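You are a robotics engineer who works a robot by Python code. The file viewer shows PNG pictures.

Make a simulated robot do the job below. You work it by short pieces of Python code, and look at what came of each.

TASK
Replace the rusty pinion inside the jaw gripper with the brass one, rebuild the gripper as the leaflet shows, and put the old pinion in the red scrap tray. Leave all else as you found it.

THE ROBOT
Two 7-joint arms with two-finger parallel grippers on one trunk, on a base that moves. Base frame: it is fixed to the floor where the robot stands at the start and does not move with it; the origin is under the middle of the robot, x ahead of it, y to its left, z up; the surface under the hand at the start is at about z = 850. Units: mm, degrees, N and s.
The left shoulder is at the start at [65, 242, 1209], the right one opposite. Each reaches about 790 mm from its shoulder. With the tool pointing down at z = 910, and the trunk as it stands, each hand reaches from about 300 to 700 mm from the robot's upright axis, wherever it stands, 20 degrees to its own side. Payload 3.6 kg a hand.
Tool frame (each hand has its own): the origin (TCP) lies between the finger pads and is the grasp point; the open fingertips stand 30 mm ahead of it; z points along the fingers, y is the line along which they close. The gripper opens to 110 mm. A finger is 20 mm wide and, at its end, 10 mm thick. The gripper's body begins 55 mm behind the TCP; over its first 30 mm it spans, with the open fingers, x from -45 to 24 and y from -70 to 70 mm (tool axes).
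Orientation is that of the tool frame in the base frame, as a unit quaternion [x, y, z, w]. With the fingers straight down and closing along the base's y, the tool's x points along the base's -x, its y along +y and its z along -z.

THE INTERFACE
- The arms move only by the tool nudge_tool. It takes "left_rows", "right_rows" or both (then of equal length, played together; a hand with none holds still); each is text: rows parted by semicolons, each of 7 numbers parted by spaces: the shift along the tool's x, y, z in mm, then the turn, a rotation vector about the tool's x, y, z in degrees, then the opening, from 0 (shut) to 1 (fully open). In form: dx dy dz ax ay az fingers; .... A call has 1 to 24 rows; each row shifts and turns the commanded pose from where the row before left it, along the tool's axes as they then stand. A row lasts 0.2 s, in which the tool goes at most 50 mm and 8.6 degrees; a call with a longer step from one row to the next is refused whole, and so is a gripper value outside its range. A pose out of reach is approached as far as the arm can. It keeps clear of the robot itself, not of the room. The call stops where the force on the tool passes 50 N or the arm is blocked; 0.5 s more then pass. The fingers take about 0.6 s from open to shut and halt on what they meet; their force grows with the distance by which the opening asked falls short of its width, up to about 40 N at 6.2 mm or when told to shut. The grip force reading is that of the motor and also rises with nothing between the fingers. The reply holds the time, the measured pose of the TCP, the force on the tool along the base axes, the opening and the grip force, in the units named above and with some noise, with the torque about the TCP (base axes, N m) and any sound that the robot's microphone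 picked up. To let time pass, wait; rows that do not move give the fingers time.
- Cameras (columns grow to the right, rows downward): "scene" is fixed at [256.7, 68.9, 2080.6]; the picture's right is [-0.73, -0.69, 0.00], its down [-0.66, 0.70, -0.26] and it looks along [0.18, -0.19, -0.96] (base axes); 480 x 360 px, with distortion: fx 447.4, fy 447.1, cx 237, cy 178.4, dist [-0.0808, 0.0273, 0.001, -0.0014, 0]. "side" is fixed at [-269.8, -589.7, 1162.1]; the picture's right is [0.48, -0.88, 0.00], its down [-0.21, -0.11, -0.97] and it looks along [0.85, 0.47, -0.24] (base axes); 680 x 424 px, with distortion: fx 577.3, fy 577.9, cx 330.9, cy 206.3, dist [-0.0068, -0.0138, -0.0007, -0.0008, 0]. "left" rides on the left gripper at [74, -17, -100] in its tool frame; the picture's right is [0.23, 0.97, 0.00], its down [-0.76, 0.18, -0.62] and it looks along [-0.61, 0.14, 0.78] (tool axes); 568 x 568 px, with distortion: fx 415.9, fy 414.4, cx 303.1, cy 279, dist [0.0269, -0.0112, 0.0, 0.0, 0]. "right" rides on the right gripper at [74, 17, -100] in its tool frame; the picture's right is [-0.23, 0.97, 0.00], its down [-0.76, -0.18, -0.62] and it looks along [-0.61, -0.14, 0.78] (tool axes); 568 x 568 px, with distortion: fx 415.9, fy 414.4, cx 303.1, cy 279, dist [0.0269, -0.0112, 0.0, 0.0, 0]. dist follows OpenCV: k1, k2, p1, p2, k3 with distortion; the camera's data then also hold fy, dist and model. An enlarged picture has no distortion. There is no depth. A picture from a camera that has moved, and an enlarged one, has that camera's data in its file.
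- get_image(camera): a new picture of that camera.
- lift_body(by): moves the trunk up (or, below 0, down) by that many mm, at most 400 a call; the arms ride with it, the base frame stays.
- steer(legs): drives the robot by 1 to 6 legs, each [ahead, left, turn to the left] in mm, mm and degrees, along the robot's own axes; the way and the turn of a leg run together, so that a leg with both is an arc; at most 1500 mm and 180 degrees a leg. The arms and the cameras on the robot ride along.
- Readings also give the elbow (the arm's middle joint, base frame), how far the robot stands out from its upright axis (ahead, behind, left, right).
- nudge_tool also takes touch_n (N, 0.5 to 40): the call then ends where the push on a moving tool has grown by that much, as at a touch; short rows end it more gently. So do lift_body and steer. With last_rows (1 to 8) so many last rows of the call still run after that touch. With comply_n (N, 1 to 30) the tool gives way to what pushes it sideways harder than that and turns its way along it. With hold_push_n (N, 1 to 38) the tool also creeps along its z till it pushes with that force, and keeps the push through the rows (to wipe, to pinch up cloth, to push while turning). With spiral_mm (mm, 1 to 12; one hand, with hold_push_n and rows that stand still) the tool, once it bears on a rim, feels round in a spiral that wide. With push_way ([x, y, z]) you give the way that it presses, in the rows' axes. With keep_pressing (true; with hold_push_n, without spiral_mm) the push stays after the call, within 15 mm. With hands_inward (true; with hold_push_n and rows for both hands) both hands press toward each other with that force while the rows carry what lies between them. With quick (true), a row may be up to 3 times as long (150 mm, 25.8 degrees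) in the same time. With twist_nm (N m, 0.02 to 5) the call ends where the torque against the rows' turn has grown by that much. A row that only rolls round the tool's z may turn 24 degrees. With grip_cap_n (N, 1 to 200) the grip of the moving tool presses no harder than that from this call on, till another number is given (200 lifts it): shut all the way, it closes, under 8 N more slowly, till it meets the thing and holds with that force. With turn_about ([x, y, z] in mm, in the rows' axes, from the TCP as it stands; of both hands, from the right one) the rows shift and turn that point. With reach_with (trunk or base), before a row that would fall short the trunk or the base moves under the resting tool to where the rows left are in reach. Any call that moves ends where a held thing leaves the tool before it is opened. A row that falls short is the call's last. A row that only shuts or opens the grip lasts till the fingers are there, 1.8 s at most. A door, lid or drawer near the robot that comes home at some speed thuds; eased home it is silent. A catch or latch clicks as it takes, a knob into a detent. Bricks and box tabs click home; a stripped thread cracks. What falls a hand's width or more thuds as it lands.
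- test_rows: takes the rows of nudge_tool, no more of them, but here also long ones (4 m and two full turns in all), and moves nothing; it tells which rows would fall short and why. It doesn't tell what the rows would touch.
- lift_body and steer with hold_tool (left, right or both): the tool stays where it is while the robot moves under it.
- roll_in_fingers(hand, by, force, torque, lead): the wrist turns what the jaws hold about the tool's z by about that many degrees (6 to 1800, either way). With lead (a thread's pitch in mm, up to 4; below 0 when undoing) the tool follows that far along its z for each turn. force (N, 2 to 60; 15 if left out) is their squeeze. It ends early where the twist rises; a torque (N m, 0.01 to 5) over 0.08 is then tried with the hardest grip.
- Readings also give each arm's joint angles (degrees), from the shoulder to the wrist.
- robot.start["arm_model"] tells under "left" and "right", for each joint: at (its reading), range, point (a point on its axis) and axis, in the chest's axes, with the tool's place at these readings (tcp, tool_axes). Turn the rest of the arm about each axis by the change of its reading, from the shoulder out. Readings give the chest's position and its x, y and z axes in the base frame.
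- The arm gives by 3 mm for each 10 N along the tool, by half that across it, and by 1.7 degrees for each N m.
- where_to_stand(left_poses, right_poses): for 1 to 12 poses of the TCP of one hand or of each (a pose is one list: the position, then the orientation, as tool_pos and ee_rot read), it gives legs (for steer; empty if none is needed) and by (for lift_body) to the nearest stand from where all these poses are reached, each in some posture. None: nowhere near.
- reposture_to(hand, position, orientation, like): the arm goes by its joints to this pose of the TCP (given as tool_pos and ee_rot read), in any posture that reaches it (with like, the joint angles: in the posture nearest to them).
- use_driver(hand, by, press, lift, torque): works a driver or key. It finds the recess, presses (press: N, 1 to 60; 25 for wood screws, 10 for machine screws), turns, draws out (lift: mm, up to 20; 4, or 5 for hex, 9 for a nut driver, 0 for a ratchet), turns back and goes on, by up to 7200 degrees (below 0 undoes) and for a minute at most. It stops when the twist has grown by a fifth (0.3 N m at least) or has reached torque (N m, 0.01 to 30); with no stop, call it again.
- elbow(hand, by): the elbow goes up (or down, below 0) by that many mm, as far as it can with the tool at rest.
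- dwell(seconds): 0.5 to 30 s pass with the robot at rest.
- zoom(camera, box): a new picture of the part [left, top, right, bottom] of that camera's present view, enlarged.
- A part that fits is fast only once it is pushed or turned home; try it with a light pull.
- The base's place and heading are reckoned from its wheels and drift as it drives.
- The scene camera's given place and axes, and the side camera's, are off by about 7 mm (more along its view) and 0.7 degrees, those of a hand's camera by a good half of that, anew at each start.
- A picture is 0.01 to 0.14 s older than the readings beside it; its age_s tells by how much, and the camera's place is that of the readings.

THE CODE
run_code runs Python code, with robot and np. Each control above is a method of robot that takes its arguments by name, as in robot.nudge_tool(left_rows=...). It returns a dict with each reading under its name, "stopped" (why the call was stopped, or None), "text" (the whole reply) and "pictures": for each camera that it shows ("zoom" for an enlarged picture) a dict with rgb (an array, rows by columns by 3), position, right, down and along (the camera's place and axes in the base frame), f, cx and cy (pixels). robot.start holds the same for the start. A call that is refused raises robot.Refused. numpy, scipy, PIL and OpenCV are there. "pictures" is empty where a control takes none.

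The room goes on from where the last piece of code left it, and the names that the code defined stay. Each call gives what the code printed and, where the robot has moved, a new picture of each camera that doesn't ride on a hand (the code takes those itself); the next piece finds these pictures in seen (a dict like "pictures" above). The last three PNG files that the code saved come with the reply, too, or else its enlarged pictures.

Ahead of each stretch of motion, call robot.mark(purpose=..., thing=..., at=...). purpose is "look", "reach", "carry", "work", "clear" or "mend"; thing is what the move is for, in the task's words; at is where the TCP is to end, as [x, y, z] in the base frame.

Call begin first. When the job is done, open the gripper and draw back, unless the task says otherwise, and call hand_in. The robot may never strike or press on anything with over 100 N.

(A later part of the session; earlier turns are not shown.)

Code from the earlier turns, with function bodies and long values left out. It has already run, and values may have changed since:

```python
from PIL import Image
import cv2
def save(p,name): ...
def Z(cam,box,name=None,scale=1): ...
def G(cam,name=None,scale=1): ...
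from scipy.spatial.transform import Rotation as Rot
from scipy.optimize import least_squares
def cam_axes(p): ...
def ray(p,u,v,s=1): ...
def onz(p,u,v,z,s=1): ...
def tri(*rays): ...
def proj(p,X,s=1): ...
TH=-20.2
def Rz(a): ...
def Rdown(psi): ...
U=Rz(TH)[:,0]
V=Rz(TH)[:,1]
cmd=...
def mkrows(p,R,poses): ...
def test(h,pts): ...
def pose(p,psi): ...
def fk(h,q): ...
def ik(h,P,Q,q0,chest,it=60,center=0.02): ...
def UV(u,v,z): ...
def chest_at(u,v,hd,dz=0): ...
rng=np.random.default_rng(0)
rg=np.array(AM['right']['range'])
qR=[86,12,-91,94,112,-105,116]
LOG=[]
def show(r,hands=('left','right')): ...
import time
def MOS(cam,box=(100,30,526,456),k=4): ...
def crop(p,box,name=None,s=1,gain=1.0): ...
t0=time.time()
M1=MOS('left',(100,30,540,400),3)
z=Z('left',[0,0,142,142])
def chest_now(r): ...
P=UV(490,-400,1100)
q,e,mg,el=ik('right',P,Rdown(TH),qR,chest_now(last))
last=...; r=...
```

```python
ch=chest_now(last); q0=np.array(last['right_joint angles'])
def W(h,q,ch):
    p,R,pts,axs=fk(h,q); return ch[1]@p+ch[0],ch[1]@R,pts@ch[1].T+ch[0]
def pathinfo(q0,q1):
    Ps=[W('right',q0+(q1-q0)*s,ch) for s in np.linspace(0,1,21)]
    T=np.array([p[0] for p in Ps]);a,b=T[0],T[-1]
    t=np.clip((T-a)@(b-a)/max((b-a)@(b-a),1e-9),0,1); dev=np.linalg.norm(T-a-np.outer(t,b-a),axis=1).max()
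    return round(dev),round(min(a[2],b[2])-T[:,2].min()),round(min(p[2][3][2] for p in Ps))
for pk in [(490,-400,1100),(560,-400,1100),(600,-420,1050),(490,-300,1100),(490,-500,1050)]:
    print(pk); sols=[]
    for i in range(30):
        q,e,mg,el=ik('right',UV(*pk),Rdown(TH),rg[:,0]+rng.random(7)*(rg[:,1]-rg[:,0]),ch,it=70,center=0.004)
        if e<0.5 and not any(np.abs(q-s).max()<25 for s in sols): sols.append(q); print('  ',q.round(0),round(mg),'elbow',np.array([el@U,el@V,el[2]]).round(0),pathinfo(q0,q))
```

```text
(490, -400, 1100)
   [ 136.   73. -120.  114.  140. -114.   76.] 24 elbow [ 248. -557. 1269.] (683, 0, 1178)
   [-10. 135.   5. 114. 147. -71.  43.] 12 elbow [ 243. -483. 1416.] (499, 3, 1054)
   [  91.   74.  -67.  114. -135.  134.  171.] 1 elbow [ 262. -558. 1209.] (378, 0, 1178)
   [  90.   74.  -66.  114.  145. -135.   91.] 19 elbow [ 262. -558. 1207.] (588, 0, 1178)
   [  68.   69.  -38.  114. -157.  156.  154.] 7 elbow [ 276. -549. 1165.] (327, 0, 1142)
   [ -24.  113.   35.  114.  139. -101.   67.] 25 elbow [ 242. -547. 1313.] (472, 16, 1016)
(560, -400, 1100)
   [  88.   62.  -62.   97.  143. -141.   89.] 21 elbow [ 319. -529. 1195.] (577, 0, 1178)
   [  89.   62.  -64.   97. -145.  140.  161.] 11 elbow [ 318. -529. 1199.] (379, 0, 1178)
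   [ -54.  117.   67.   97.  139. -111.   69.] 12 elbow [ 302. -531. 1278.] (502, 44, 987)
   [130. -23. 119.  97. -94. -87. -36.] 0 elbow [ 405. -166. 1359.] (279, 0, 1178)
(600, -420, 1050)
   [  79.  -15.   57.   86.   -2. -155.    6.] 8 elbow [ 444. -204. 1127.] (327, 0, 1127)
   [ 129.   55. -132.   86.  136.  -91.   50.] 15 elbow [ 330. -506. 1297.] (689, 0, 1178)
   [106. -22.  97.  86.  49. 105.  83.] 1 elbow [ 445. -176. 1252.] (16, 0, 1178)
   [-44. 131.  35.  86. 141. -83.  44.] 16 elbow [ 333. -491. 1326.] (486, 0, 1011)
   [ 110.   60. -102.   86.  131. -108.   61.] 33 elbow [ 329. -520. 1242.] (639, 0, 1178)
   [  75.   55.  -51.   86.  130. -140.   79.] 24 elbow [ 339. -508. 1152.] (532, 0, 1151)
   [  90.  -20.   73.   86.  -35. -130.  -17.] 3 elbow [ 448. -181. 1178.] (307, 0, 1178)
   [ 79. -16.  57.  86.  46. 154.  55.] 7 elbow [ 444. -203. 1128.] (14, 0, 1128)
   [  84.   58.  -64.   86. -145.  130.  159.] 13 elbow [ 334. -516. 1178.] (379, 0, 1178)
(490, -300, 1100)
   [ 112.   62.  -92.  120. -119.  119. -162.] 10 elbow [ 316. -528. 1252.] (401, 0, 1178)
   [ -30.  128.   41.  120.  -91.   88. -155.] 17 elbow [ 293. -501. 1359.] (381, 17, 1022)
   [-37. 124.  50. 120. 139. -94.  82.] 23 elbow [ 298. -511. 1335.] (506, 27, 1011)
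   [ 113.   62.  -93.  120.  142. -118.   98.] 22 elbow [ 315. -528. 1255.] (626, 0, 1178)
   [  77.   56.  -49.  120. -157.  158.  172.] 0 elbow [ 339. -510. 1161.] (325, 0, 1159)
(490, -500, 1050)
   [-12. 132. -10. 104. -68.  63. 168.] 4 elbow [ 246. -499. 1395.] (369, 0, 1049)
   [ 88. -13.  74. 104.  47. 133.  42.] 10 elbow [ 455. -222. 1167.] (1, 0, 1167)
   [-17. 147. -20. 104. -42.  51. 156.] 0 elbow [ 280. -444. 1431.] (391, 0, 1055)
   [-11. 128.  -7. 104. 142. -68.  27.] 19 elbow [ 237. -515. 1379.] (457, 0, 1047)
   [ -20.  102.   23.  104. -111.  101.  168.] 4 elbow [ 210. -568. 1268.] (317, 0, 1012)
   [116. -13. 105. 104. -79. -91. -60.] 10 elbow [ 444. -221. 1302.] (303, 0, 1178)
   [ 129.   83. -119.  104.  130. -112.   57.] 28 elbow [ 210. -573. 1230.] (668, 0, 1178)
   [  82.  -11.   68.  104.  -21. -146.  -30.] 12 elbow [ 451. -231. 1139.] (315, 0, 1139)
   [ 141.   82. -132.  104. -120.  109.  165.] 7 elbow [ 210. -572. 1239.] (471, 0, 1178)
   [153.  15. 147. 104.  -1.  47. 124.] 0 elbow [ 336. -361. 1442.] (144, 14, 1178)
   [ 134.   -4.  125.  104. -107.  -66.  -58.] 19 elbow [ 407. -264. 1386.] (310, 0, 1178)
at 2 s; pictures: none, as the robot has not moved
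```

```python
from scipy.optimize import minimize
def pathfull(q0,q1,n=13):
    Ps=[W('right',q0+(q1-q0)*s,ch) for s in np.linspace(0,1,n)]
    T=np.array([p[0] for p in Ps]);a,b=T[0],T[-1]
    t=np.clip((T-a)@(b-a)/max((b-a)@(b-a),1e-9),0,1); dev=np.linalg.norm(T-a-np.outer(t,b-a),axis=1).max()
    return Ps,T,dev,min(a[2],b[2])-T[:,2].min()
def cost(q1,j3):
    Ps,T,dev,sink=pathfull(q0,q1)
    p,R,pts=Ps[-1]; tilt=np.degrees(np.arccos(np.clip(-R[2,2],-1,1)))
    c=tilt+max(0,dev-170)**2*0.05+max(0,sink-30)**2*0.05+max(0,1060-T[:,2].min())**2*0.05+max(0,q1[2]-j3)**2
    c+=0.05*np.linalg.norm(p-UV(490,-380,1100))+max(0,1030-min(P_[2][3][2] for P_ in Ps))**2*0.02
    return c
for j3 in (-10,-25,-40):
  for qs in ([68,69,-38,114,-157,156,100],[50,40,-20,100,-60,140,60]):
    res=minimize(cost,qs,args=(j3,),method='SLSQP',bounds=[(a+6,b-6) for a,b in rg],options=dict(maxiter=60,eps=0.2))
    Ps,T,dev,sink=pathfull(q0,res.x);p,R,pts=Ps[-1]
    print(j3,res.x.round(0),'tilt',round(np.degrees(np.arccos(-R[2,2]))),'dev',round(dev),'sink',round(sink),'end',np.array([p@U,p@V,p[2]]).round(0),'z',np.array([R[:,2]@U,R[:,2]@V,R[2,2]]),'elb',np.array([pts[3]@U,pts[3]@V,pts[3][2]]).round(0))
```

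```text
-10 [  59.   90.  -10.  138. -126.  158.  100.] tilt 0 dev 171 sink 0 end [ 333. -382. 1180.] z [ 0. -0. -1.] elb [ 174. -578. 1228.]
-10 [113.  33. -28. 138. -90. 158.  60.] tilt 0 dev 173 sink 0 end [ 246. -232. 1269.] z [-0.  0. -1.] elb [ 402. -422. 1306.]
-25 [  83.   96.  -31.  138. -122.  158.  100.] tilt 0 dev 172 sink 0 end [ 312. -396. 1192.] z [-0. -0. -1.] elb [ 140. -578. 1238.]
-25 [112.  30. -27. 138. -90. 158.  60.] tilt 0 dev 170 sink 0 end [ 242. -228. 1270.] z [-0.  0. -1.] elb [ 410. -409. 1307.]
-40 [  92.  106.  -40.  138. -121.  158.  100.] tilt 1 dev 173 sink 0 end [ 285. -420. 1194.] z [-0.    0.01 -1.  ] elb [  84. -572. 1239.]
-40 [ 102.  -17.  -39.  138. -115.  158.   60.] tilt 1 dev 178 sink 0 end [ 197.  -85. 1213.] z [-0.01 -0.01 -1.  ] elb [ 438. -155. 1255.]
at 2 s; pictures: none, as the robot has not moved
```

```python
def uvz(p): p=np.asarray(p,float); return np.stack([p@U,p@V,p[...,2]],-1)
q1=np.array([83,96,-31,137,-122,157,100.])
Ps,T,dev,sink=pathfull(q0,q1,11); print(dev,sink)
for p,R,pts in Ps: print('tcp',uvz(p).round(0),'z',uvz(R[:,2]),'x',uvz(R[:,0]),'elb',uvz(pts[3]).round(0),'wr',uvz(pts[5]).round(0))
p,R,pts=Ps[-1]; print(Rot.from_matrix(R@np.diag([-1.,1,-1])).as_euler('ZYX',degrees=True))
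qq=q1
for k,pp,psi in [('a',(400,-300,1100),70),('b',(486,-150,1060),70),('shaftup',(486,-13,1040),70),('shaft',(486,-13,935),70),('shaft',(486,-13,935),25),('tray',(477,-270,930),70),('brass',(715,-327,890),45)]:
    qq,e,mg,el=ik('right',UV(*pp),Rdown(psi),qq,ch); print(k,psi,qq.round(0),round(e,1),round(mg),uvz(el).round(0))
```

```text
173.44530238407998 0.0
tcp [ 479. -432. 1101.] z [-0.  0. -1.] x [-1.   -0.01  0.  ] elb [ 444. -168. 1178.] wr [ 480. -432. 1291.]
tcp [ 396. -492. 1153.] z [-0.18 -0.13 -0.97] x [-0.89  0.45  0.11] elb [ 458. -229. 1177.] wr [ 430. -468. 1339.]
tcp [ 309. -509. 1207.] z [-0.37 -0.15 -0.92] x [-0.55  0.83  0.09] elb [ 459. -291. 1177.] wr [ 381. -481. 1381.]
tcp [ 238. -486. 1254.] z [-0.52 -0.06 -0.85] x [-0.07  1.   -0.02] elb [ 448. -351. 1180.] wr [ 338. -476. 1416.]
tcp [ 195. -438. 1289.] z [-0.59  0.1  -0.8 ] x [ 0.42  0.89 -0.19] elb [ 427. -407. 1183.] wr [ 306. -458. 1441.]
tcp [ 183. -382. 1307.] z [-0.55  0.27 -0.79] x [ 0.77  0.53 -0.36] elb [ 395. -458. 1189.] wr [ 289. -433. 1457.]
tcp [ 201. -335. 1306.] z [-0.44  0.39 -0.81] x [ 0.89  0.03 -0.46] elb [ 355. -501. 1196.] wr [ 284. -408. 1461.]
tcp [ 237. -310. 1290.] z [-0.27  0.42 -0.86] x [ 0.75 -0.47 -0.47] elb [ 308. -536. 1205.] wr [ 289. -390. 1454.]
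tcp [ 276. -314. 1262.] z [-0.12  0.36 -0.93] x [ 0.41 -0.83 -0.37] elb [ 255. -561. 1215.] wr [ 299. -382. 1438.]
tcp [ 307. -346. 1229.] z [-0.01  0.21 -0.98] x [-0.03 -0.98 -0.21] elb [ 198. -575. 1226.] wr [ 308. -385. 1415.]
tcp [ 317. -397. 1197.] z [ 0.03  0.01 -1.  ] x [-0.45 -0.89 -0.02] elb [ 140. -578. 1238.] wr [ 312. -399. 1387.]
[43.06 -1.19 -1.2 ]
a 70 [ 104.   72.  -78.  139. -119.  125.  115.] 0.0 5 [ 273. -553. 1230.]
b 70 [ 106.   37.  -92.  118. -117.  109.  136.] 0.0 26 [ 412. -430. 1249.]
shaftup 70 [ 104.   12.  -94.  102. -117.  104.  147.] 0.0 25 [ 458. -301. 1245.]
shaft 70 [  91.   11.  -98.  100. -128.   98.  150.] 0.0 22 [ 457. -298. 1169.]
shaft 25 [  70.   10.  -75.  100. -162.  129.  172.] 1.1 0 [ 429. -292. 1074.]
tray 70 [  82.   59.  -90.  122. -135.  100.  124.] 0.0 22 [ 331. -516. 1161.]
brass 45 [  87.   25.  -97.   39. -113.   90.  103.] 0.0 37 [ 438. -371. 1152.]
at 2 s; pictures: none, as the robot has not moved
```

```python
P=UV(320,-400,1190)
q,e,mg,el=ik('right',P,Rdown(45),q1,ch,center=0.0); print(q,e,mg,pathfull(q0,q)[2:])
robot.mark(purpose='reach',thing='rusty pinion (right arm into its working posture)',at=[float(x) for x in P])
try:
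    r=robot.reposture_to(hand='right',position=[float(x) for x in P],orientation=pose(P,45)[3:],like=[float(x) for x in q]); show(r); last=r
    print(r['chest position'],r['right_elbow'])
except robot.Refused as ex: print('refused',ex)
```

```text
[  80.97   95.93  -31.49  136.75 -123.32  157.05   97.3 ] 2.486164009332703e-13 6.952881552259015 (np.float64(178.34911243367623), np.float64(0.0))
t 5.8 stopped: None
left pos [ 394.1 -173.6 1068.9] uvz [ 429.8   -26.84 1068.9 ] ypr [-19.7    0.11  -0.02] F [-0.4, -0.2, 0.7] M [-0.02, 0.05, 0.0] w 109.9 gf 0.1 q [109.2, 12.5, -91.3, 113.0, 134.2, -104.9, 133.1]
right pos [ 163.2 -486.  1189.8] uvz [ 320.98 -399.75 1189.8 ] ypr [45.28 -0.15  0.06] F [-0.4, -0.2, 0.2] M [-0.01, -0.02, 0.04] w 109.8 gf 0.1 q [74.7, 97.3, -25.5, 136.3, -120.5, 154.2, 98.3]
[111.0, -65.7, 1210.5] [-71.2, -587.1, 1243.2]
at 6 s; pictures: scene, side
```

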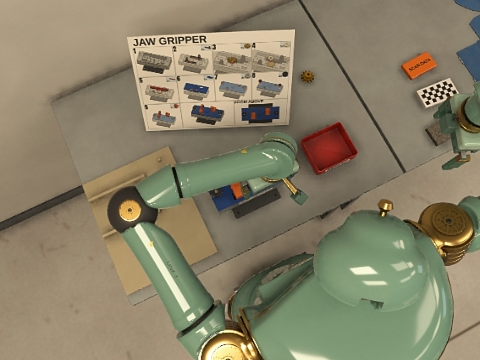

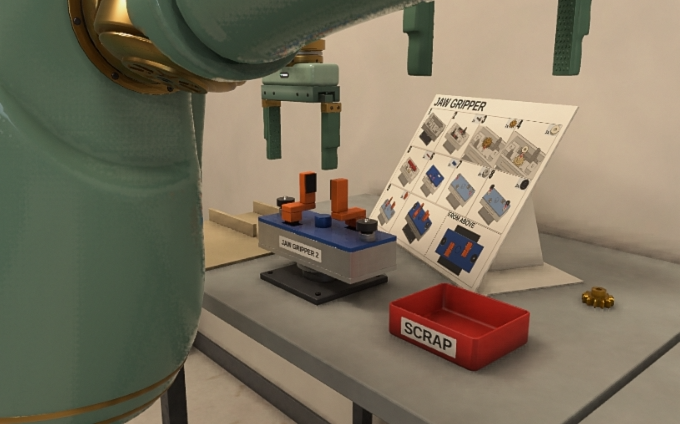

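```python
def sync(h,r=None):
    r=r or last
    cmd[h]['p']=np.array(r[h+'_tool_pos'],float);cmd[h]['R']=Rot.from_quat(r[h+'_ee_rot']).as_matrix()
cmd['right']['p']=UV(320,-400,1190);cmd['right']['R']=Rdown(45)
cmd['left']['p']=np.array([393.7,-175.2,1069.2]);cmd['left']['R']=Rdown(-19.7)
test('right',[(UV(450,-300,1080),70),(UV(477,-270,930),70),(UV(600,-380,980),45),(UV(715,-327,890),45)])
test('left',[(UV(459,25,1040),TH),(UV(459,25,965),TH),(UV(486,-105,1040),TH),(UV(486,-105,965),TH),(UV(669,180,1000),TH),(UV(669,180,890),TH),(UV(585,322,910),TH),(UV(420,200,885),TH),(UV(420,330,885),TH)])
M2=MOS('left',(0,30,568,430),4)
crop(M2,(0,400,700,1300),'a.png',1.2,1.6); crop(M2,(1650,700,2272,1550),'b.png',1.3,1.6)
print(M2['position'],M2['tR'].T@(M2['position']-M2['tp']))
```

```text
every row is in reach
every row is in reach
[ 319.2 -167.2 1169.7] [  72.87  -19.25 -100.65]
at 6 s; pictures: scene, side, a.png, b.png
```

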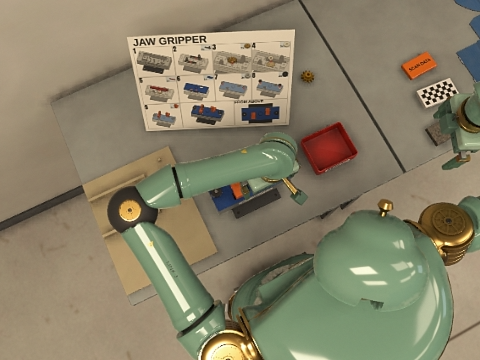

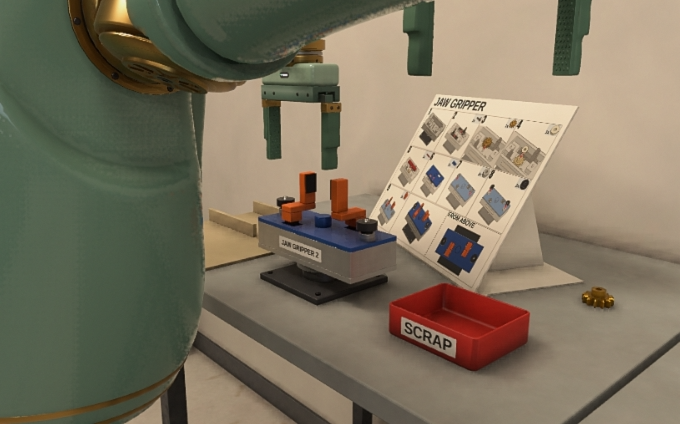

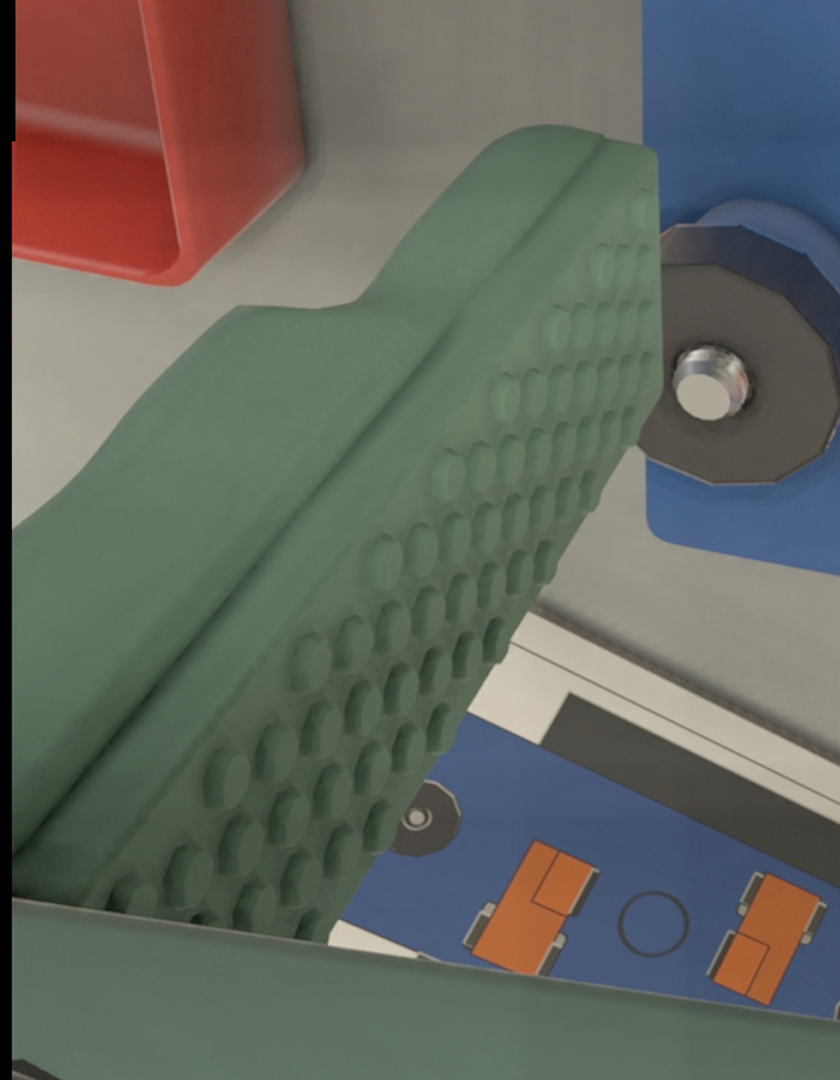

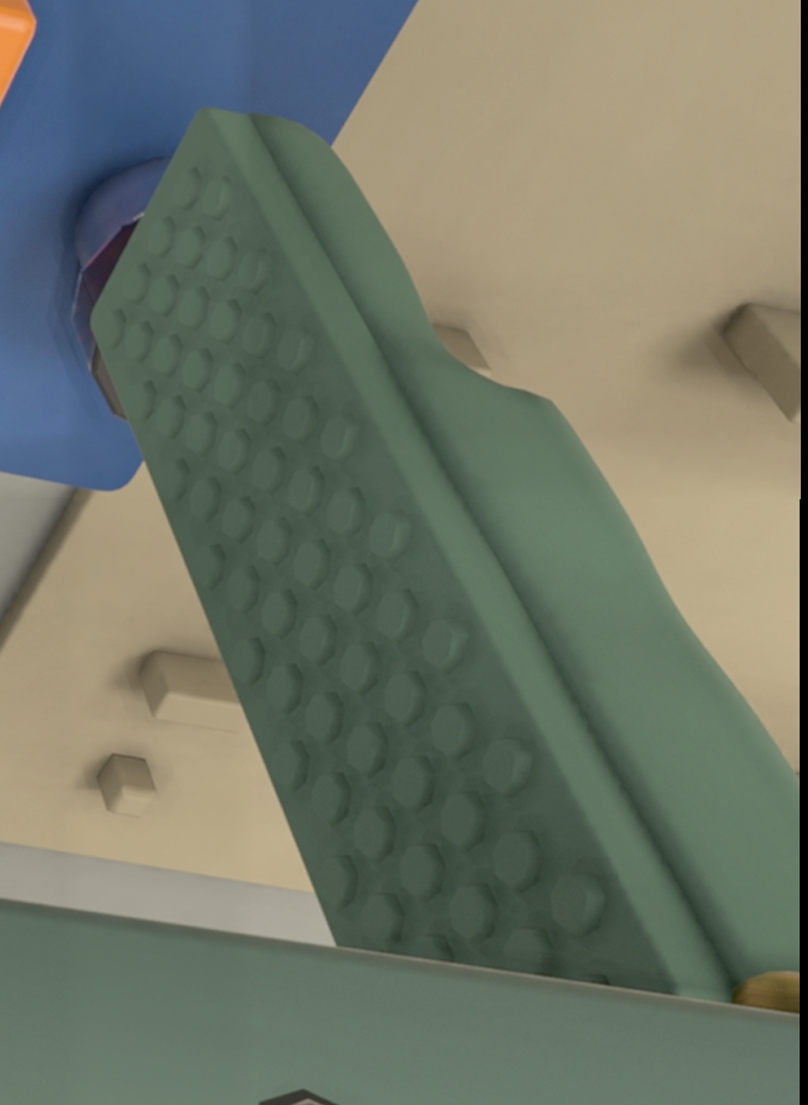

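```python
def orth(M):
    u,s,vt=np.linalg.svd(M);return u@vt
HE={'left':dict(t=np.array([74.,-17.6,-100.]),R=orth(np.array([[0.2280,-0.7614,-0.6069],[0.9737,0.1783,0.1421],[0,-0.6233,0.7820]]))),
    'right':dict(t=np.array([74.,17.6,-100.]),R=orth(np.array([[-0.2280,-0.7614,-0.6069],[0.9737,-0.1783,-0.1421],[0,-0.6233,0.7820]])))}
def withpose(p,pos,R):
    q=dict(p);q['position']=np.array(pos,float);q['right'],q['down'],q['along']=R[:,0],R[:,1],R[:,2];return q
def intool(p): return withpose(p,HE[p['cam']]['t'],HE[p['cam']]['R'])
def rectify(p,O,A,B,ar,br,ppm,gain=1.0):
    a=np.arange(ar[0],ar[1],1/ppm);b=np.arange(br[0],br[1],1/ppm)
    X=np.array(O,float)+a[None,:,None]*np.array(A,float)+b[:,None,None]*np.array(B,float)
    uv=proj(p,X.reshape(-1,3)).reshape(len(b),len(a),2).astype(np.float32)
    im=cv2.remap(p['rgb'],uv[...,0],uv[...,1],cv2.INTER_CUBIC)
    if gain!=1: im=(255*(im/255.)**(1/gain)).astype(np.uint8)
    return im
def padviews(p,ppm=14):
    q=intool(p);return [rectify(q,(0,s*p['w']/2,0),(1,0,0),(0,0,1),(-16,16),(-30,36),ppm,1.5) for s in(-1,1)]
def enh(im):
    g=cv2.cvtColor(im,cv2.COLOR_RGB2GRAY).astype(np.float32);g=cv2.GaussianBlur(g,(0,0),1);b=cv2.GaussianBlur(g,(0,0),14)
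    return np.clip(128+(g-b)*12,0,255).astype(np.uint8)
pv=padviews(M2); Image.fromarray(np.hstack(pv)).save('a.png'); Image.fromarray(np.hstack([enh(x) for x in pv])).save('b.png')
```

```text
at 6 s; pictures: a.png, b.png
```

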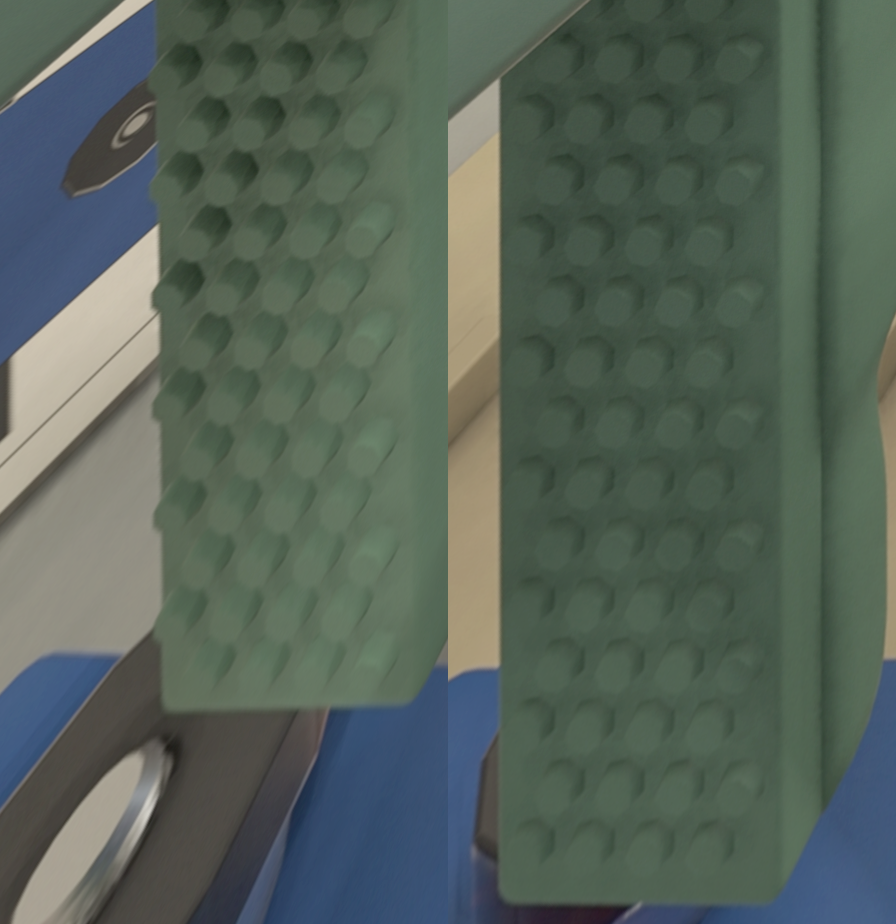

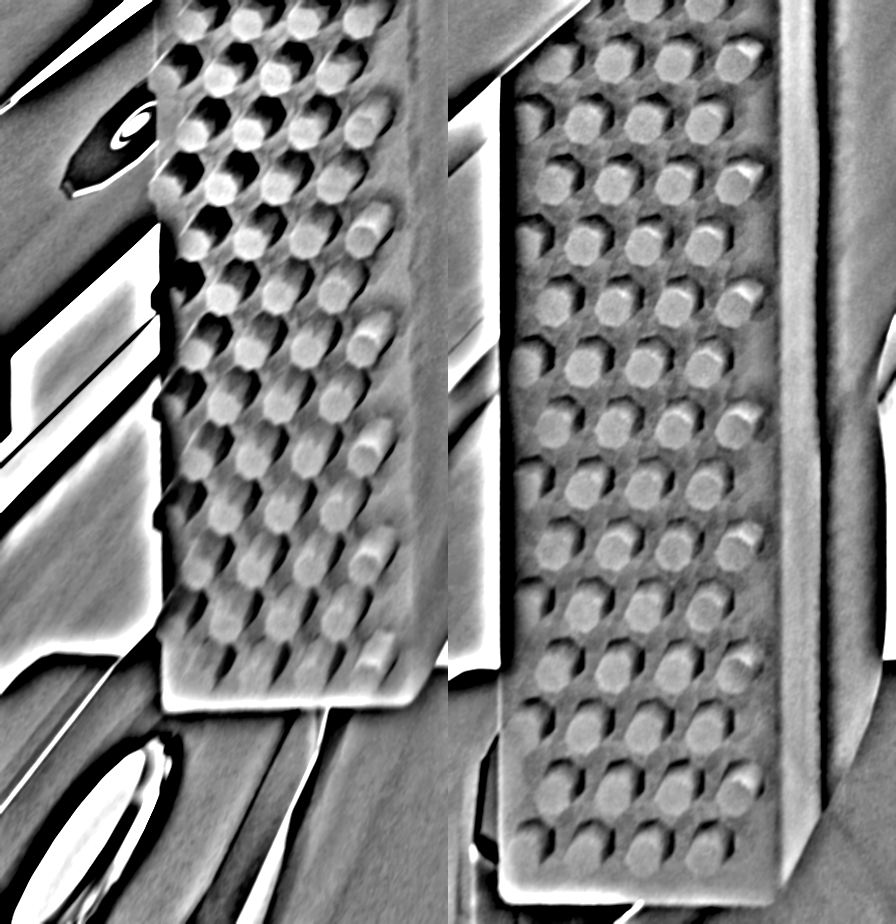

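```python
def pad2img(p,s,px,py,ppm=14,he=None):
    q=intool(p) if he is None else withpose(p,he['t'],he['R'])
    return proj(q,[(-16+px/ppm,s*p['w']/2,-30+py/ppm)])[0]
HE0={k:dict(v) for k,v in HE.items()}
# (side,row from tip,col,px,py)
picks=[(1,0,1,587-448,853),(1,0,2,646-448,853),(1,0,3,707-448,853),(1,1,0,556-448,792),(1,1,3,737-448,792),(1,6,1,586-448,488),(1,6,3,707-448,488),(1,7,0,556-448,427),(1,7,3,737-448,427),(1,12,1,586-448,123),(1,12,3,707-448,123),(1,13,0,556-448,63),(1,13,3,736-448,62),
(-1,1,1,226,624),(-1,1,3,336,621),(-1,2,0,198,570),(-1,2,3,363,566),(-1,5,1,224,406),(-1,5,3,335,403),(-1,6,0,197,351),(-1,6,3,362,348),(-1,9,1,222,187),(-1,9,3,333,185),(-1,10,0,194,133),(-1,10,3,360,130),(-1,11,1,221,78),(-1,11,3,332,76)]
obsL=[(s,r_,c_,pad2img(M2,s,px,py,he=HE0['left'])) for s,r_,c_,px,py in picks]
def bump(s,r_,c_,w,par):
    px,pz,z0=par[:3]
    sh=(-0.25 if (r_%2==0)==(s==1) else 0.25)
    return np.array([(c_-1.5+sh)*px,s*w/2,z0-r_*pz])
edgesL=[(1,'far',pad2img(M2,1,500-448,y,he=HE0['left'])) for y in(100,400,660,880)]+[(1,'tip',pad2img(M2,1,x-448,903,he=HE0['left'])) for x in(520,760)]+[(-1,'tip',pad2img(M2,-1,x,y,he=HE0['left'])) for x,y in((180,711),(400,706))]+[(-1,'far',pad2img(M2,-1,x,y,he=HE0['left'])) for x,y in((162,690),(160,470),(159,250))]
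def resHE(x,p,obs,edges,h):
    t=x[:3];R=Rot.from_rotvec(x[3:6]).as_matrix()@HE0[h]['R'];q=withpose(p,t,R);out=[]
    for s,r_,c_,uv in obs: out+=list(proj(q,bump(s,r_,c_,p['w'],x[6:9]))[0]-uv)
    for s,k,uv in edges:
        o,d=ray(q,*uv);X=o+d*(s*(p['w']/2+x[9])-o[1])/d[1]
        out.append((X[0]+x[10] if k=='far' else X[2]-30)*6)
    return np.array(out)
f=least_squares(resHE,np.r_[HE0['left']['t'],0,0,0,4.2,4.2,26,0.5,10],args=(M2,obsL,edgesL,'left'))
print(f.x[:3],np.degrees(f.x[3:6]),f.x[6:],np.sqrt(np.mean(f.fun**2)));print(f.fun)
C=np.linalg.inv(f.jac.T@f.jac)*np.mean(f.fun**2);print(np.sqrt(np.diag(C))*np.r_[1,1,1,57,57,57,1,1,1,1,1])
HE['left']=dict(t=f.x[:3].copy(),R=Rot.from_rotvec(f.x[3:6]).as_matrix()@HE0['left']['R']);PAR=f.x[6:].copy()
def padcheck(p,name):
    pv=[cv2.cvtColor(enh(x),cv2.COLOR_GRAY2RGB) for x in padviews(p,18)]
    for im,s in zip(pv,(-1,1)):
        for r_ in range(14):
            for c_ in range(4):
                b=bump(s,r_,c_,p['w'],PAR);cv2.circle(im,(int((b[0]+16)*18*16),int((b[2]+30)*18*16)),int(1.25*18*16),(255,0,0),1,cv2.LINE_AA,4)
    Image.fromarray(np.hstack(pv)).save(name)
padcheck(M2,'a.png')
```

```text
[  75.49  -14.7  -101.78] [-0.16 -0.2   0.62] [ 4.16  4.18 24.22  1.12 10.4 ] 0.6885373881027931
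[ 0.3   0.76  0.3   0.03 -0.35  0.48  0.75  0.21 -0.57  0.39  0.62  0.29 -0.52  0.74  0.75  0.21 -0.83  0.6   0.39 -0.15 -1.05  0.49  0.82  0.35 -0.96 -0.48
  0.3  -0.2  -0.02 -1.01  0.45 -0.08 -0.17 -1.18  0.22 -0.09  0.01 -0.36  0.75  0.43 -0.18 -0.5   0.32 -0.25 -0.22 -0.26  0.35  0.23 -0.5  -0.39  0.03  0.19
 -0.49 -0.02 -0.91 -0.94 -0.96 -0.99 -0.38 -2.05  0.45  1.98  1.09  1.11  1.59]
[0.08 0.11 0.26 0.03 0.04 0.03 0.01 0.   0.23 0.09 0.15]
at 6 s; pictures: a.png
```

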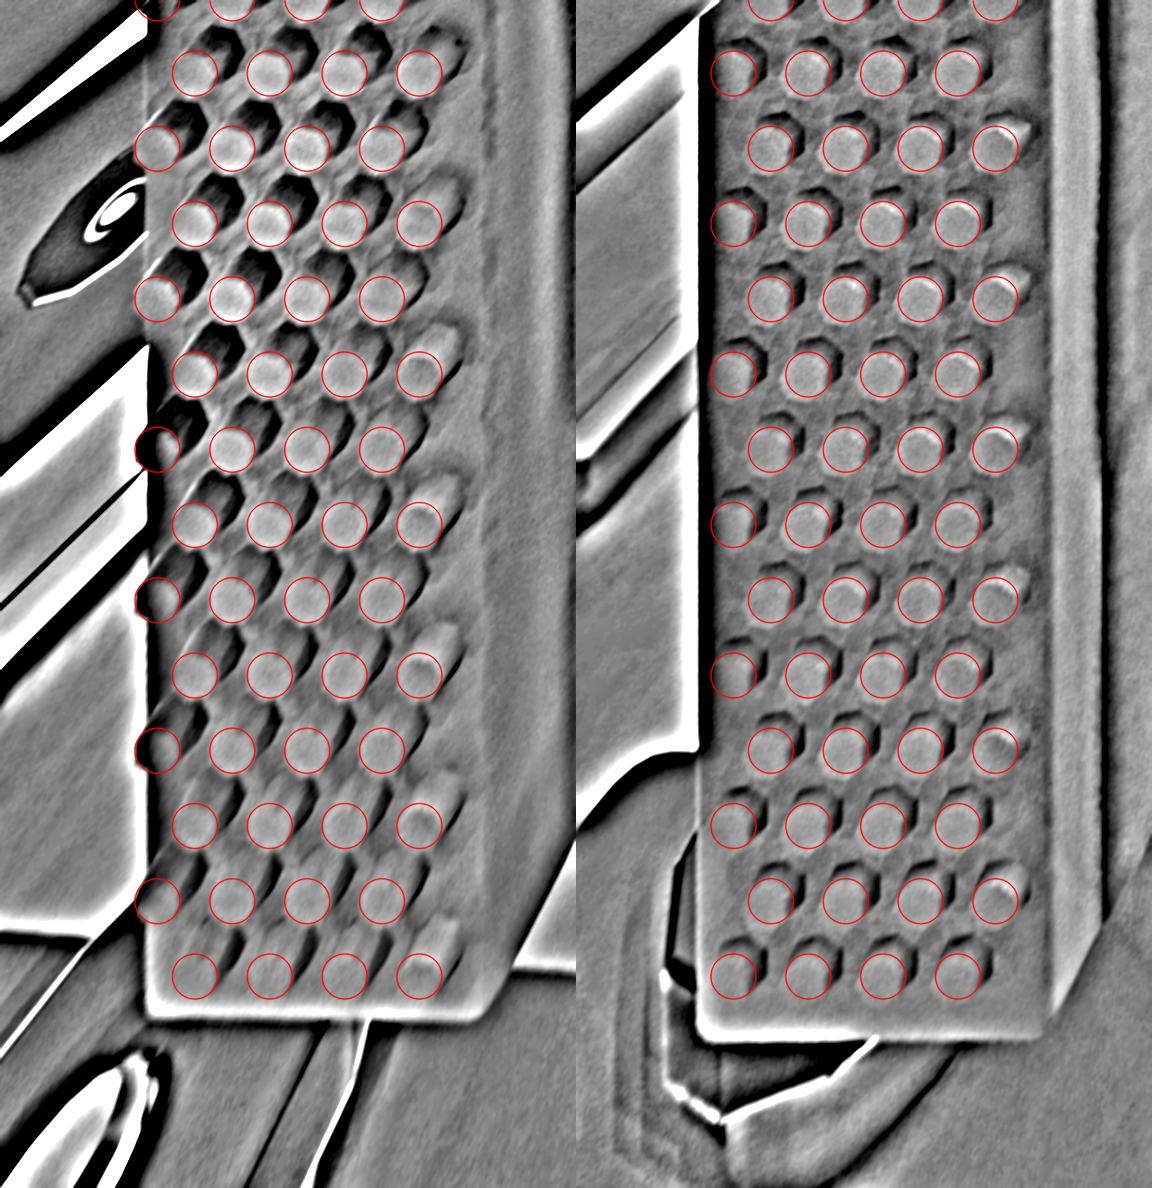

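```python
def relpose(p1,p2):
    # median image shift (normalised) of scene features between two mosaics
    s=cv2.SIFT_create(contrastThreshold=0.02)
    g=[cv2.cvtColor(p['rgb'],cv2.COLOR_RGB2GRAY) for p in(p1,p2)]
    k1,d1=s.detectAndCompute(g[0],None);k2,d2=s.detectAndCompute(g[1],None)
    m=[a for a,b in cv2.BFMatcher().knnMatch(d1,d2,k=2) if a.distance<0.7*b.distance]
    a=np.array([k1[x.queryIdx].pt for x in m]);b=np.array([k2[x.trainIdx].pt for x in m]);return a,b
a,b=relpose(M1,M2)
na=(a-[M1['cx'],M1['cy']])/M1['f'];nb=(b-[M2['cx'],M2['cy']])/M2['f']
sel=(a[:,1]<420)&(a[:,0]>400)&(a[:,0]<950); print(sel.sum(),np.median((nb-na)[sel],0)*260,'mm at the label')
def world(p,tp=None,tR=None):
    tp=p['tp'] if tp is None else tp;tR=p['tR'] if tR is None else tR;he=HE[p['cam']]
    return withpose(p,tp+tR@he['t'],tR@he['R'])
w2=world(M2,np.array([393.8,-174.8,1069.2]))
def topview(p,z,ur,vr,ppm,name=None,gain=1.0,grid=10):
    # picture: up = +u, left = +v
    im=rectify(p,UV(0,0,z),-V,-U,(-vr[1],-vr[0]),(-ur[1],-ur[0]),ppm,gain).copy()
    if grid:
        for u_ in np.arange(np.ceil(ur[0]/grid)*grid,ur[1],grid):
            y=int(round((ur[1]-u_)*ppm));cv2.line(im,(0,y),(8,y),(255,255,0),1);cv2.putText(im,'%d'%u_,(10,y+4),0,0.4,(255,255,0),1)
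        for v_ in np.arange(np.ceil(vr[0]/grid)*grid,vr[1],grid):
            x=int(round((vr[1]-v_)*ppm));cv2.line(im,(x,0),(x,8),(255,255,0),1);cv2.putText(im,'%d'%v_,(x-12,20),0,0.4,(255,255,0),1)
    if name: Image.fromarray(im).save(name)
    return im
_=topview(w2,930,(420,560),(-135,115),5,'a.png',1.2)
```

```text
100 [-0.65  0.48] mm at the label
at 6 s; pictures: a.png
```

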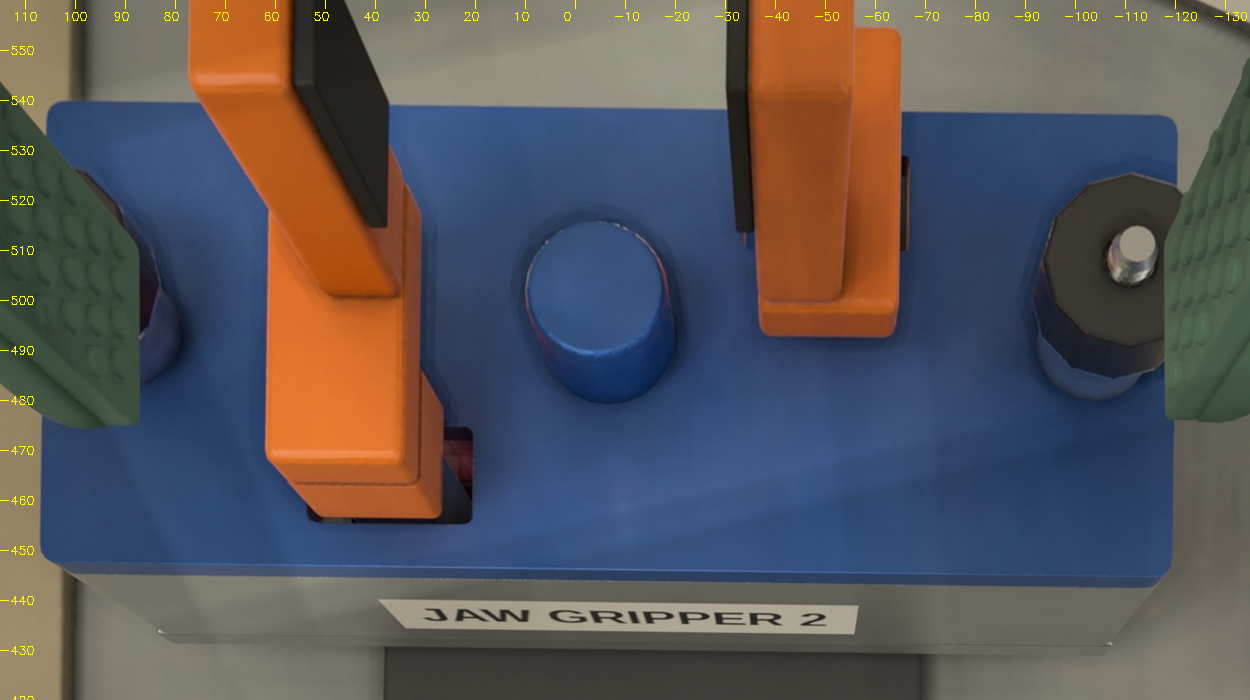

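```python
from scipy.spatial.transform import Slerp
def plan(h,pts,R1=None,g1=None,vmax=36,blend=25,n=None,gspan=(0,1),rspan=(0,1),ease=True):
    c=cmd[h];P=[c['p']]+[np.array(p,float) for p in pts]
    R1=c['R'] if R1 is None else R1; g1=c['g'] if g1 is None else g1
    poly=[P[0]]
    for i in range(1,len(P)-1):
        a,b,d=P[i-1],P[i],P[i+1];la=np.linalg.norm(b-a);lb=np.linalg.norm(d-b)
        bl=blend[i-1] if isinstance(blend,(list,tuple)) else blend
        ra=min(bl,la*(0.5 if i>1 else 1));rb=min(bl,lb*(0.5 if i<len(P)-2 else 1))
        s0=b+(a-b)*ra/max(la,1e-9);s1=b+(d-b)*rb/max(lb,1e-9)
        poly+=[(1-t)**2*s0+2*t*(1-t)*b+t*t*s1 for t in np.linspace(0,1,12)]
    poly.append(P[-1]);poly=np.array(poly)
    S=np.r_[0,np.cumsum(np.linalg.norm(np.diff(poly,axis=0),axis=1)+1e-9)]
    rv=Rot.from_matrix(c['R'].T@R1).as_rotvec();ang=np.degrees(np.linalg.norm(rv))
    if n is None: n=int(np.clip(max(np.ceil(1.5*S[-1]/vmax),np.ceil(1.5*ang/7.5/(rspan[1]-rspan[0])),2),1,24))
    t=np.arange(1,n+1)/n; s=(3*t**2-2*t**3) if ease else t
    if ease and (np.diff(np.r_[0,s]).max()*S[-1]>48 or np.diff(np.r_[0,s]).max()*ang/(rspan[1]-rspan[0])>8.4): s=0.35*s+0.65*t
    poses=[]
    for x in s:
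        p=np.array([np.interp(x*S[-1],S,poly[:,k]) for k in range(3)])
        xr=np.clip((x-rspan[0])/(rspan[1]-rspan[0]),0,1);xg=np.clip((x-gspan[0])/(gspan[1]-gspan[0]),0,1)
        poses.append((p,c['R']@Rot.from_rotvec(rv*xr).as_matrix(),c['g']+(g1-c['g'])*xg))
    return poses
def run(h,poses,quiet=False,**kw):
    global last
    c=cmd[h];r=robot.nudge_tool(**{h+'_rows':mkrows(c['p'],c['R'],poses)},**kw);last=r
    c['p'],c['R'],c['g']=poses[-1]
    if not quiet:
        show(r,(h,));print('   meas-cmd (uvz)',uvz(np.array(r[h+'_tool_pos'])-c['p']))
    else: LOG.append({k:v for k,v in r.items() if k!='pictures'})
    return r
def go(h,pts,psi=None,w=None,still=0,kw={},**k):
    poses=plan(h,pts,None if psi is None else Rdown(psi),None if w is None else w/110,**k)
    return run(h,poses+[poses[-1]]*still,**kw)
def mark(purpose,thing,at): robot.mark(purpose=purpose,thing=thing,at=[round(float(x),1) for x in at])
YAW=-21.0
mark('reach','left orange jaw',UV(462,35,965))
r=go('left',[UV(462,35,1045)],YAW,40)
M3=MOS('left',(30,30,568,430),4); crop(M3,(0,0,2152,1600),'a.png',0.6); print(M3['tR'].T@(M3['position']-M3['tp']), r['pictures'].keys())
```

```text
t 7.1 stopped: None
left pos [ 444.7 -124.5 1044.9] uvz [ 460.34   36.71 1044.9 ] ypr [-20.87   0.07  -0.25] F [-0.3, -0.6, 0.0] M [0.03, 0.08, 0.01] w 40.1 gf 0.0 q [104.7, 24.7, -92.7, 116.5, 129.6, -105.6, 123.6]
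  > left joints allow a turn about the tool's z of: [330.0, -100.0]
   meas-cmd (uvz) [-1.66  1.71 -0.1 ]
[ 73.22 -18.66 -98.83] dict_keys([])
at 7 s; pictures: scene, side, a.png
```

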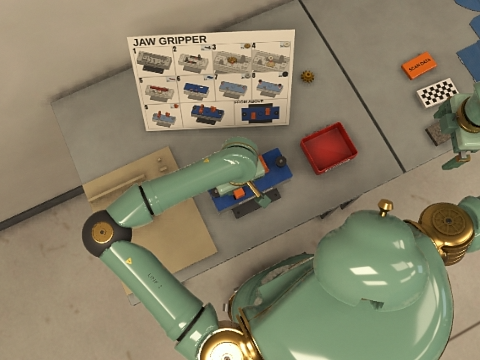

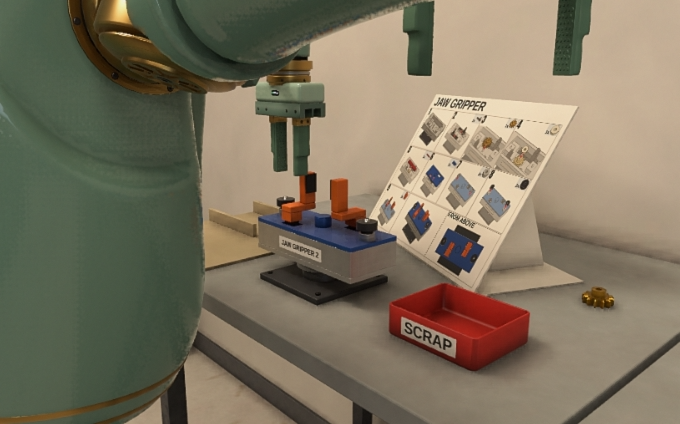

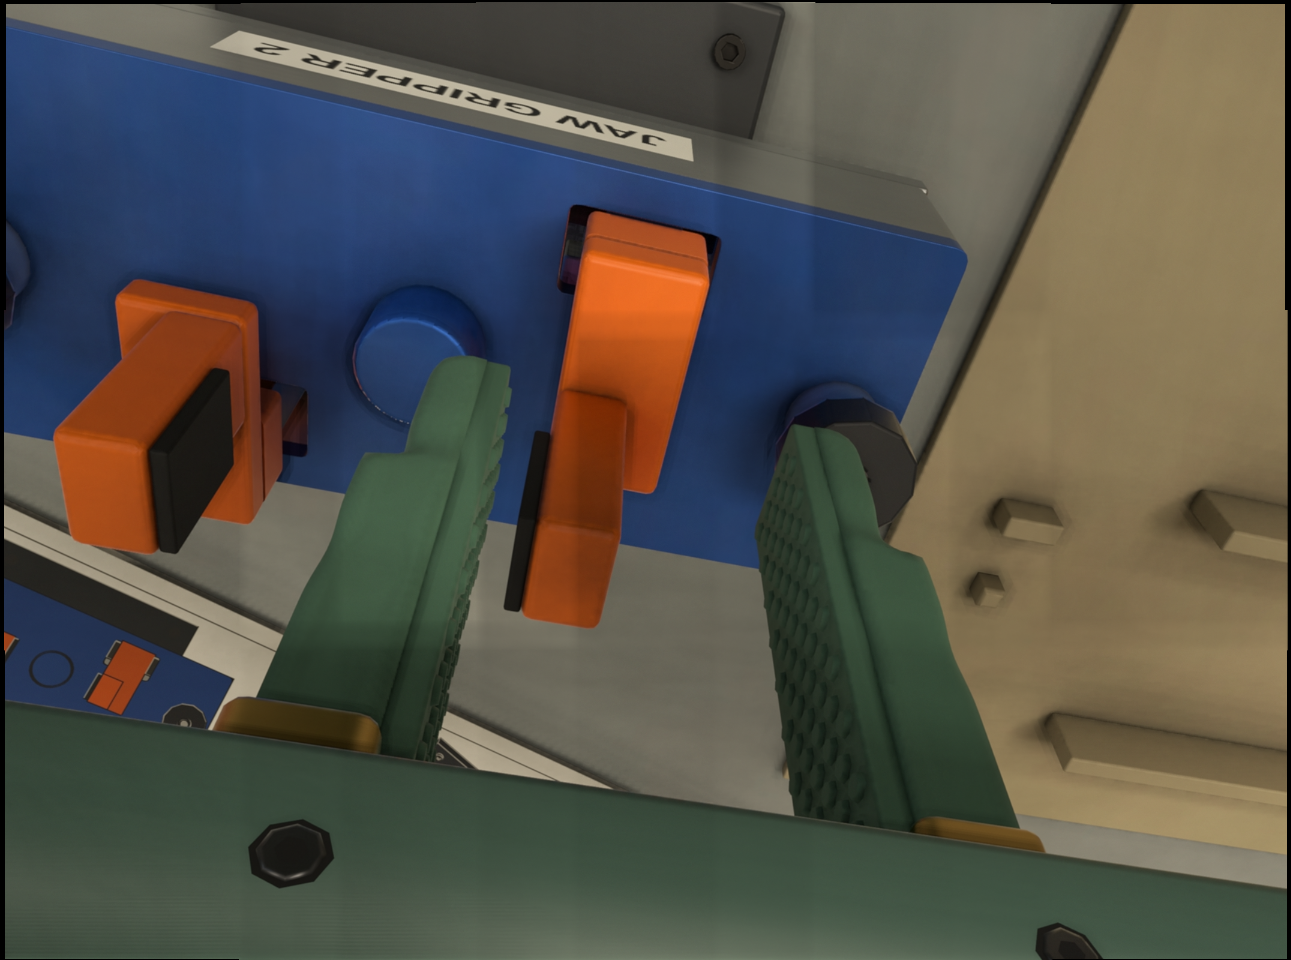

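```python
padcheck(M3,'a.png')
```

```text
at 7 s; pictures: a.png
```

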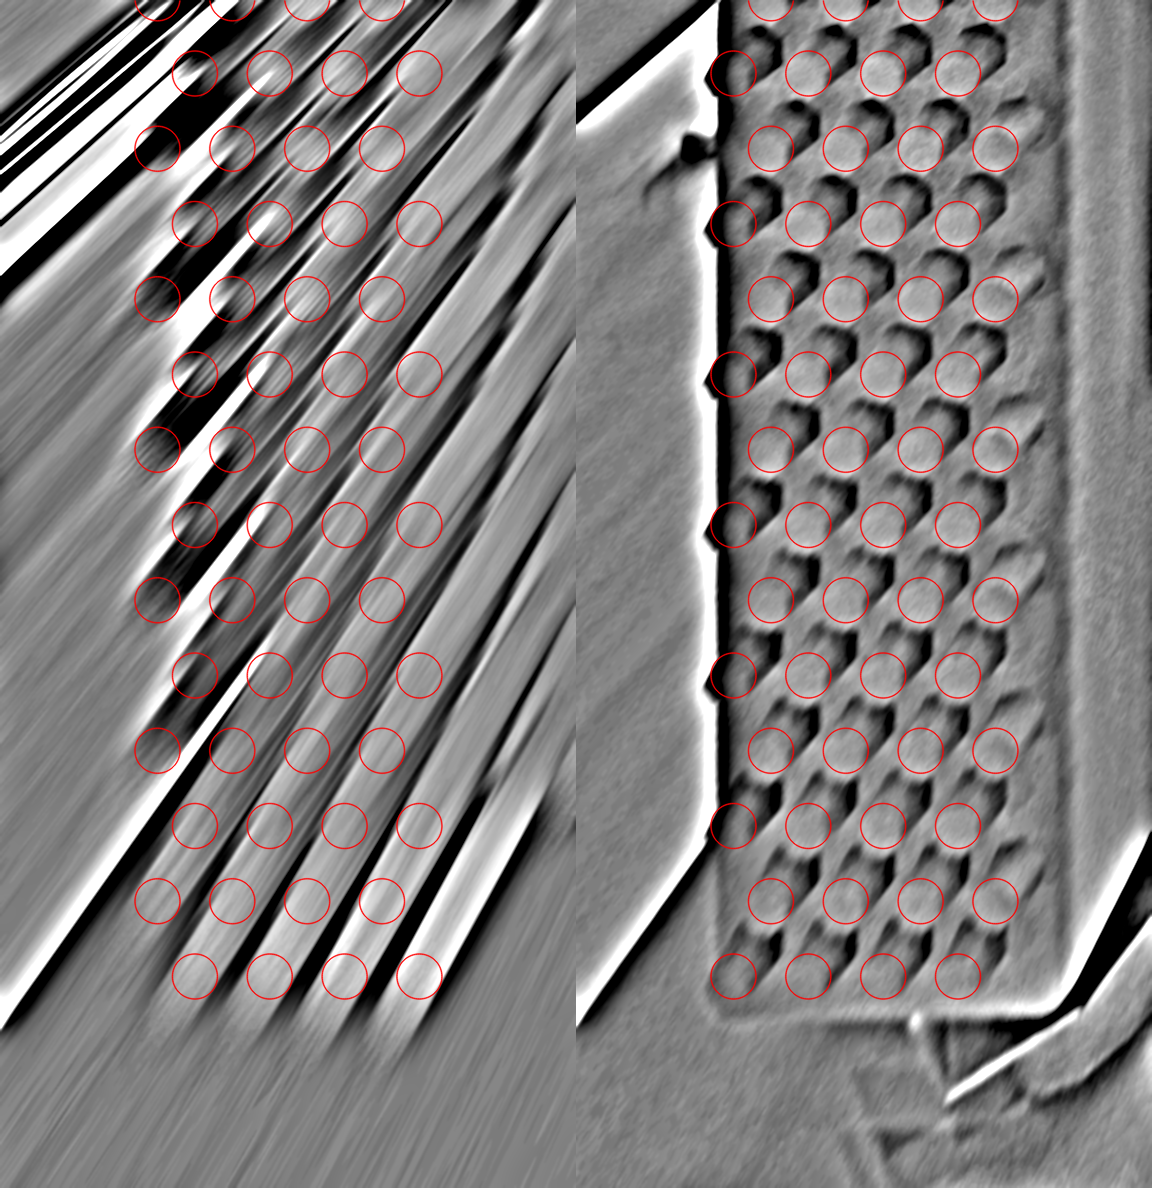

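```python
TH=YAW;U=Rz(TH)[:,0];V=Rz(TH)[:,1]
NOM={'left':np.array([74,-17.6,-100.]),'right':np.array([74,17.6,-100.])}
def tool_meas(p):
    h=p['cam'];R2=cam_axes(p)@HE0[h]['R'].T;R=orth(R2+p['tR'])
    return 0.5*(p['tp']+p['position']-R@NOM[h]),R
for M in(M1,M2,M3): t,R=tool_meas(M);print(uvz(t),uvz(M['tp']),Rot.from_matrix(R@np.diag([-1.,1,-1])).as_euler('ZYX',degrees=True))
w1=world(M1,*tool_meas(M1));w2=world(M2,*tool_meas(M2));w3=world(M3,*tool_meas(M3))
pk=dict(lab1=((451,249),(239,31)),lab2=((443,278),(211,48)),lab3=((914,392),(693,160)),lab4=((900,359),(691,139)),screw=((920,253),(729,51)),hb=((1127,408),(924,190)),
 covNL=((1197,495),(970,254)),winNR=((803,442),(572,204)),winFR=((776,523),(558,290)),armNL=((963,533),(710,278)),armNR=((840,503),(582,250)),uptopFL=((860,884),(598,629)),uptopFR=((792,874),(523,617)),
 RarmNR=((370,538),(115,295)),RarmNL=((496,562),(258,322)),RtopFR=((373,797),(70,542)),peg2=((1016,983),(988,597)),knob=((632,603),(414,369)))
for k,(a,b) in pk.items():
    X,e=tri(ray(w1,*a),ray(w3,*b,0.6));print(k,uvz(X),e)
```

```text
[ 430.49  -23.97 1068.91] [ 430.6   -23.44 1069.3 ] [-19.71   0.07   0.03]
[ 430.76  -21.65 1069.25] [ 430.14  -20.84 1068.9 ] [-19.73   0.07  -0.  ]
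[ 460.14   42.6  1044.3 ] [ 459.78   43.14 1044.9 ] [-20.91   0.11  -0.21]
lab1 [443.61 -52.31 898.86] [0.24, 0.24]
lab2 [443.77 -52.16 916.8 ] [0.22, 0.22]
lab3 [443.76  49.31 915.55] [0.44, 0.44]
lab4 [443.65  49.44 897.8 ] [0.24, 0.24]
screw [430.44  57.24 857.91] [0.37, 0.37]
hb [444.78 109.65 888.62] [0.4, 0.4]
covNL [445.3  110.95 931.29] [0.42, 0.42]
winNR [453.24  25.29 932.82] [0.33, 0.33]
winFR [471.43  25.41 934.4 ] [0.32, 0.32]
armNL [452.33  53.56 960.08] [0.34, 0.34]
armNR [452.66  28.93 958.88] [0.16, 0.16]
uptopFL [ 502.35   43.64 1008.  ] [0.1, 0.1]
uptopFR [ 501.17   29.9  1009.74] [0.19, 0.19]
RarmNR [478.74 -55.75 963.21] [0.01, 0.01]
RarmNL [481.74 -31.52 956.89] [0.19, 0.19]
RtopFR [ 499.88  -45.64 1011.22] [0.19, 0.19]
peg2 [ 424.4    36.16 1098.03] [20.69, 20.69]
knob [489.64  -1.76 948.4 ] [0.21, 0.21]
at 7 s; pictures: none, as the robot has not moved
```

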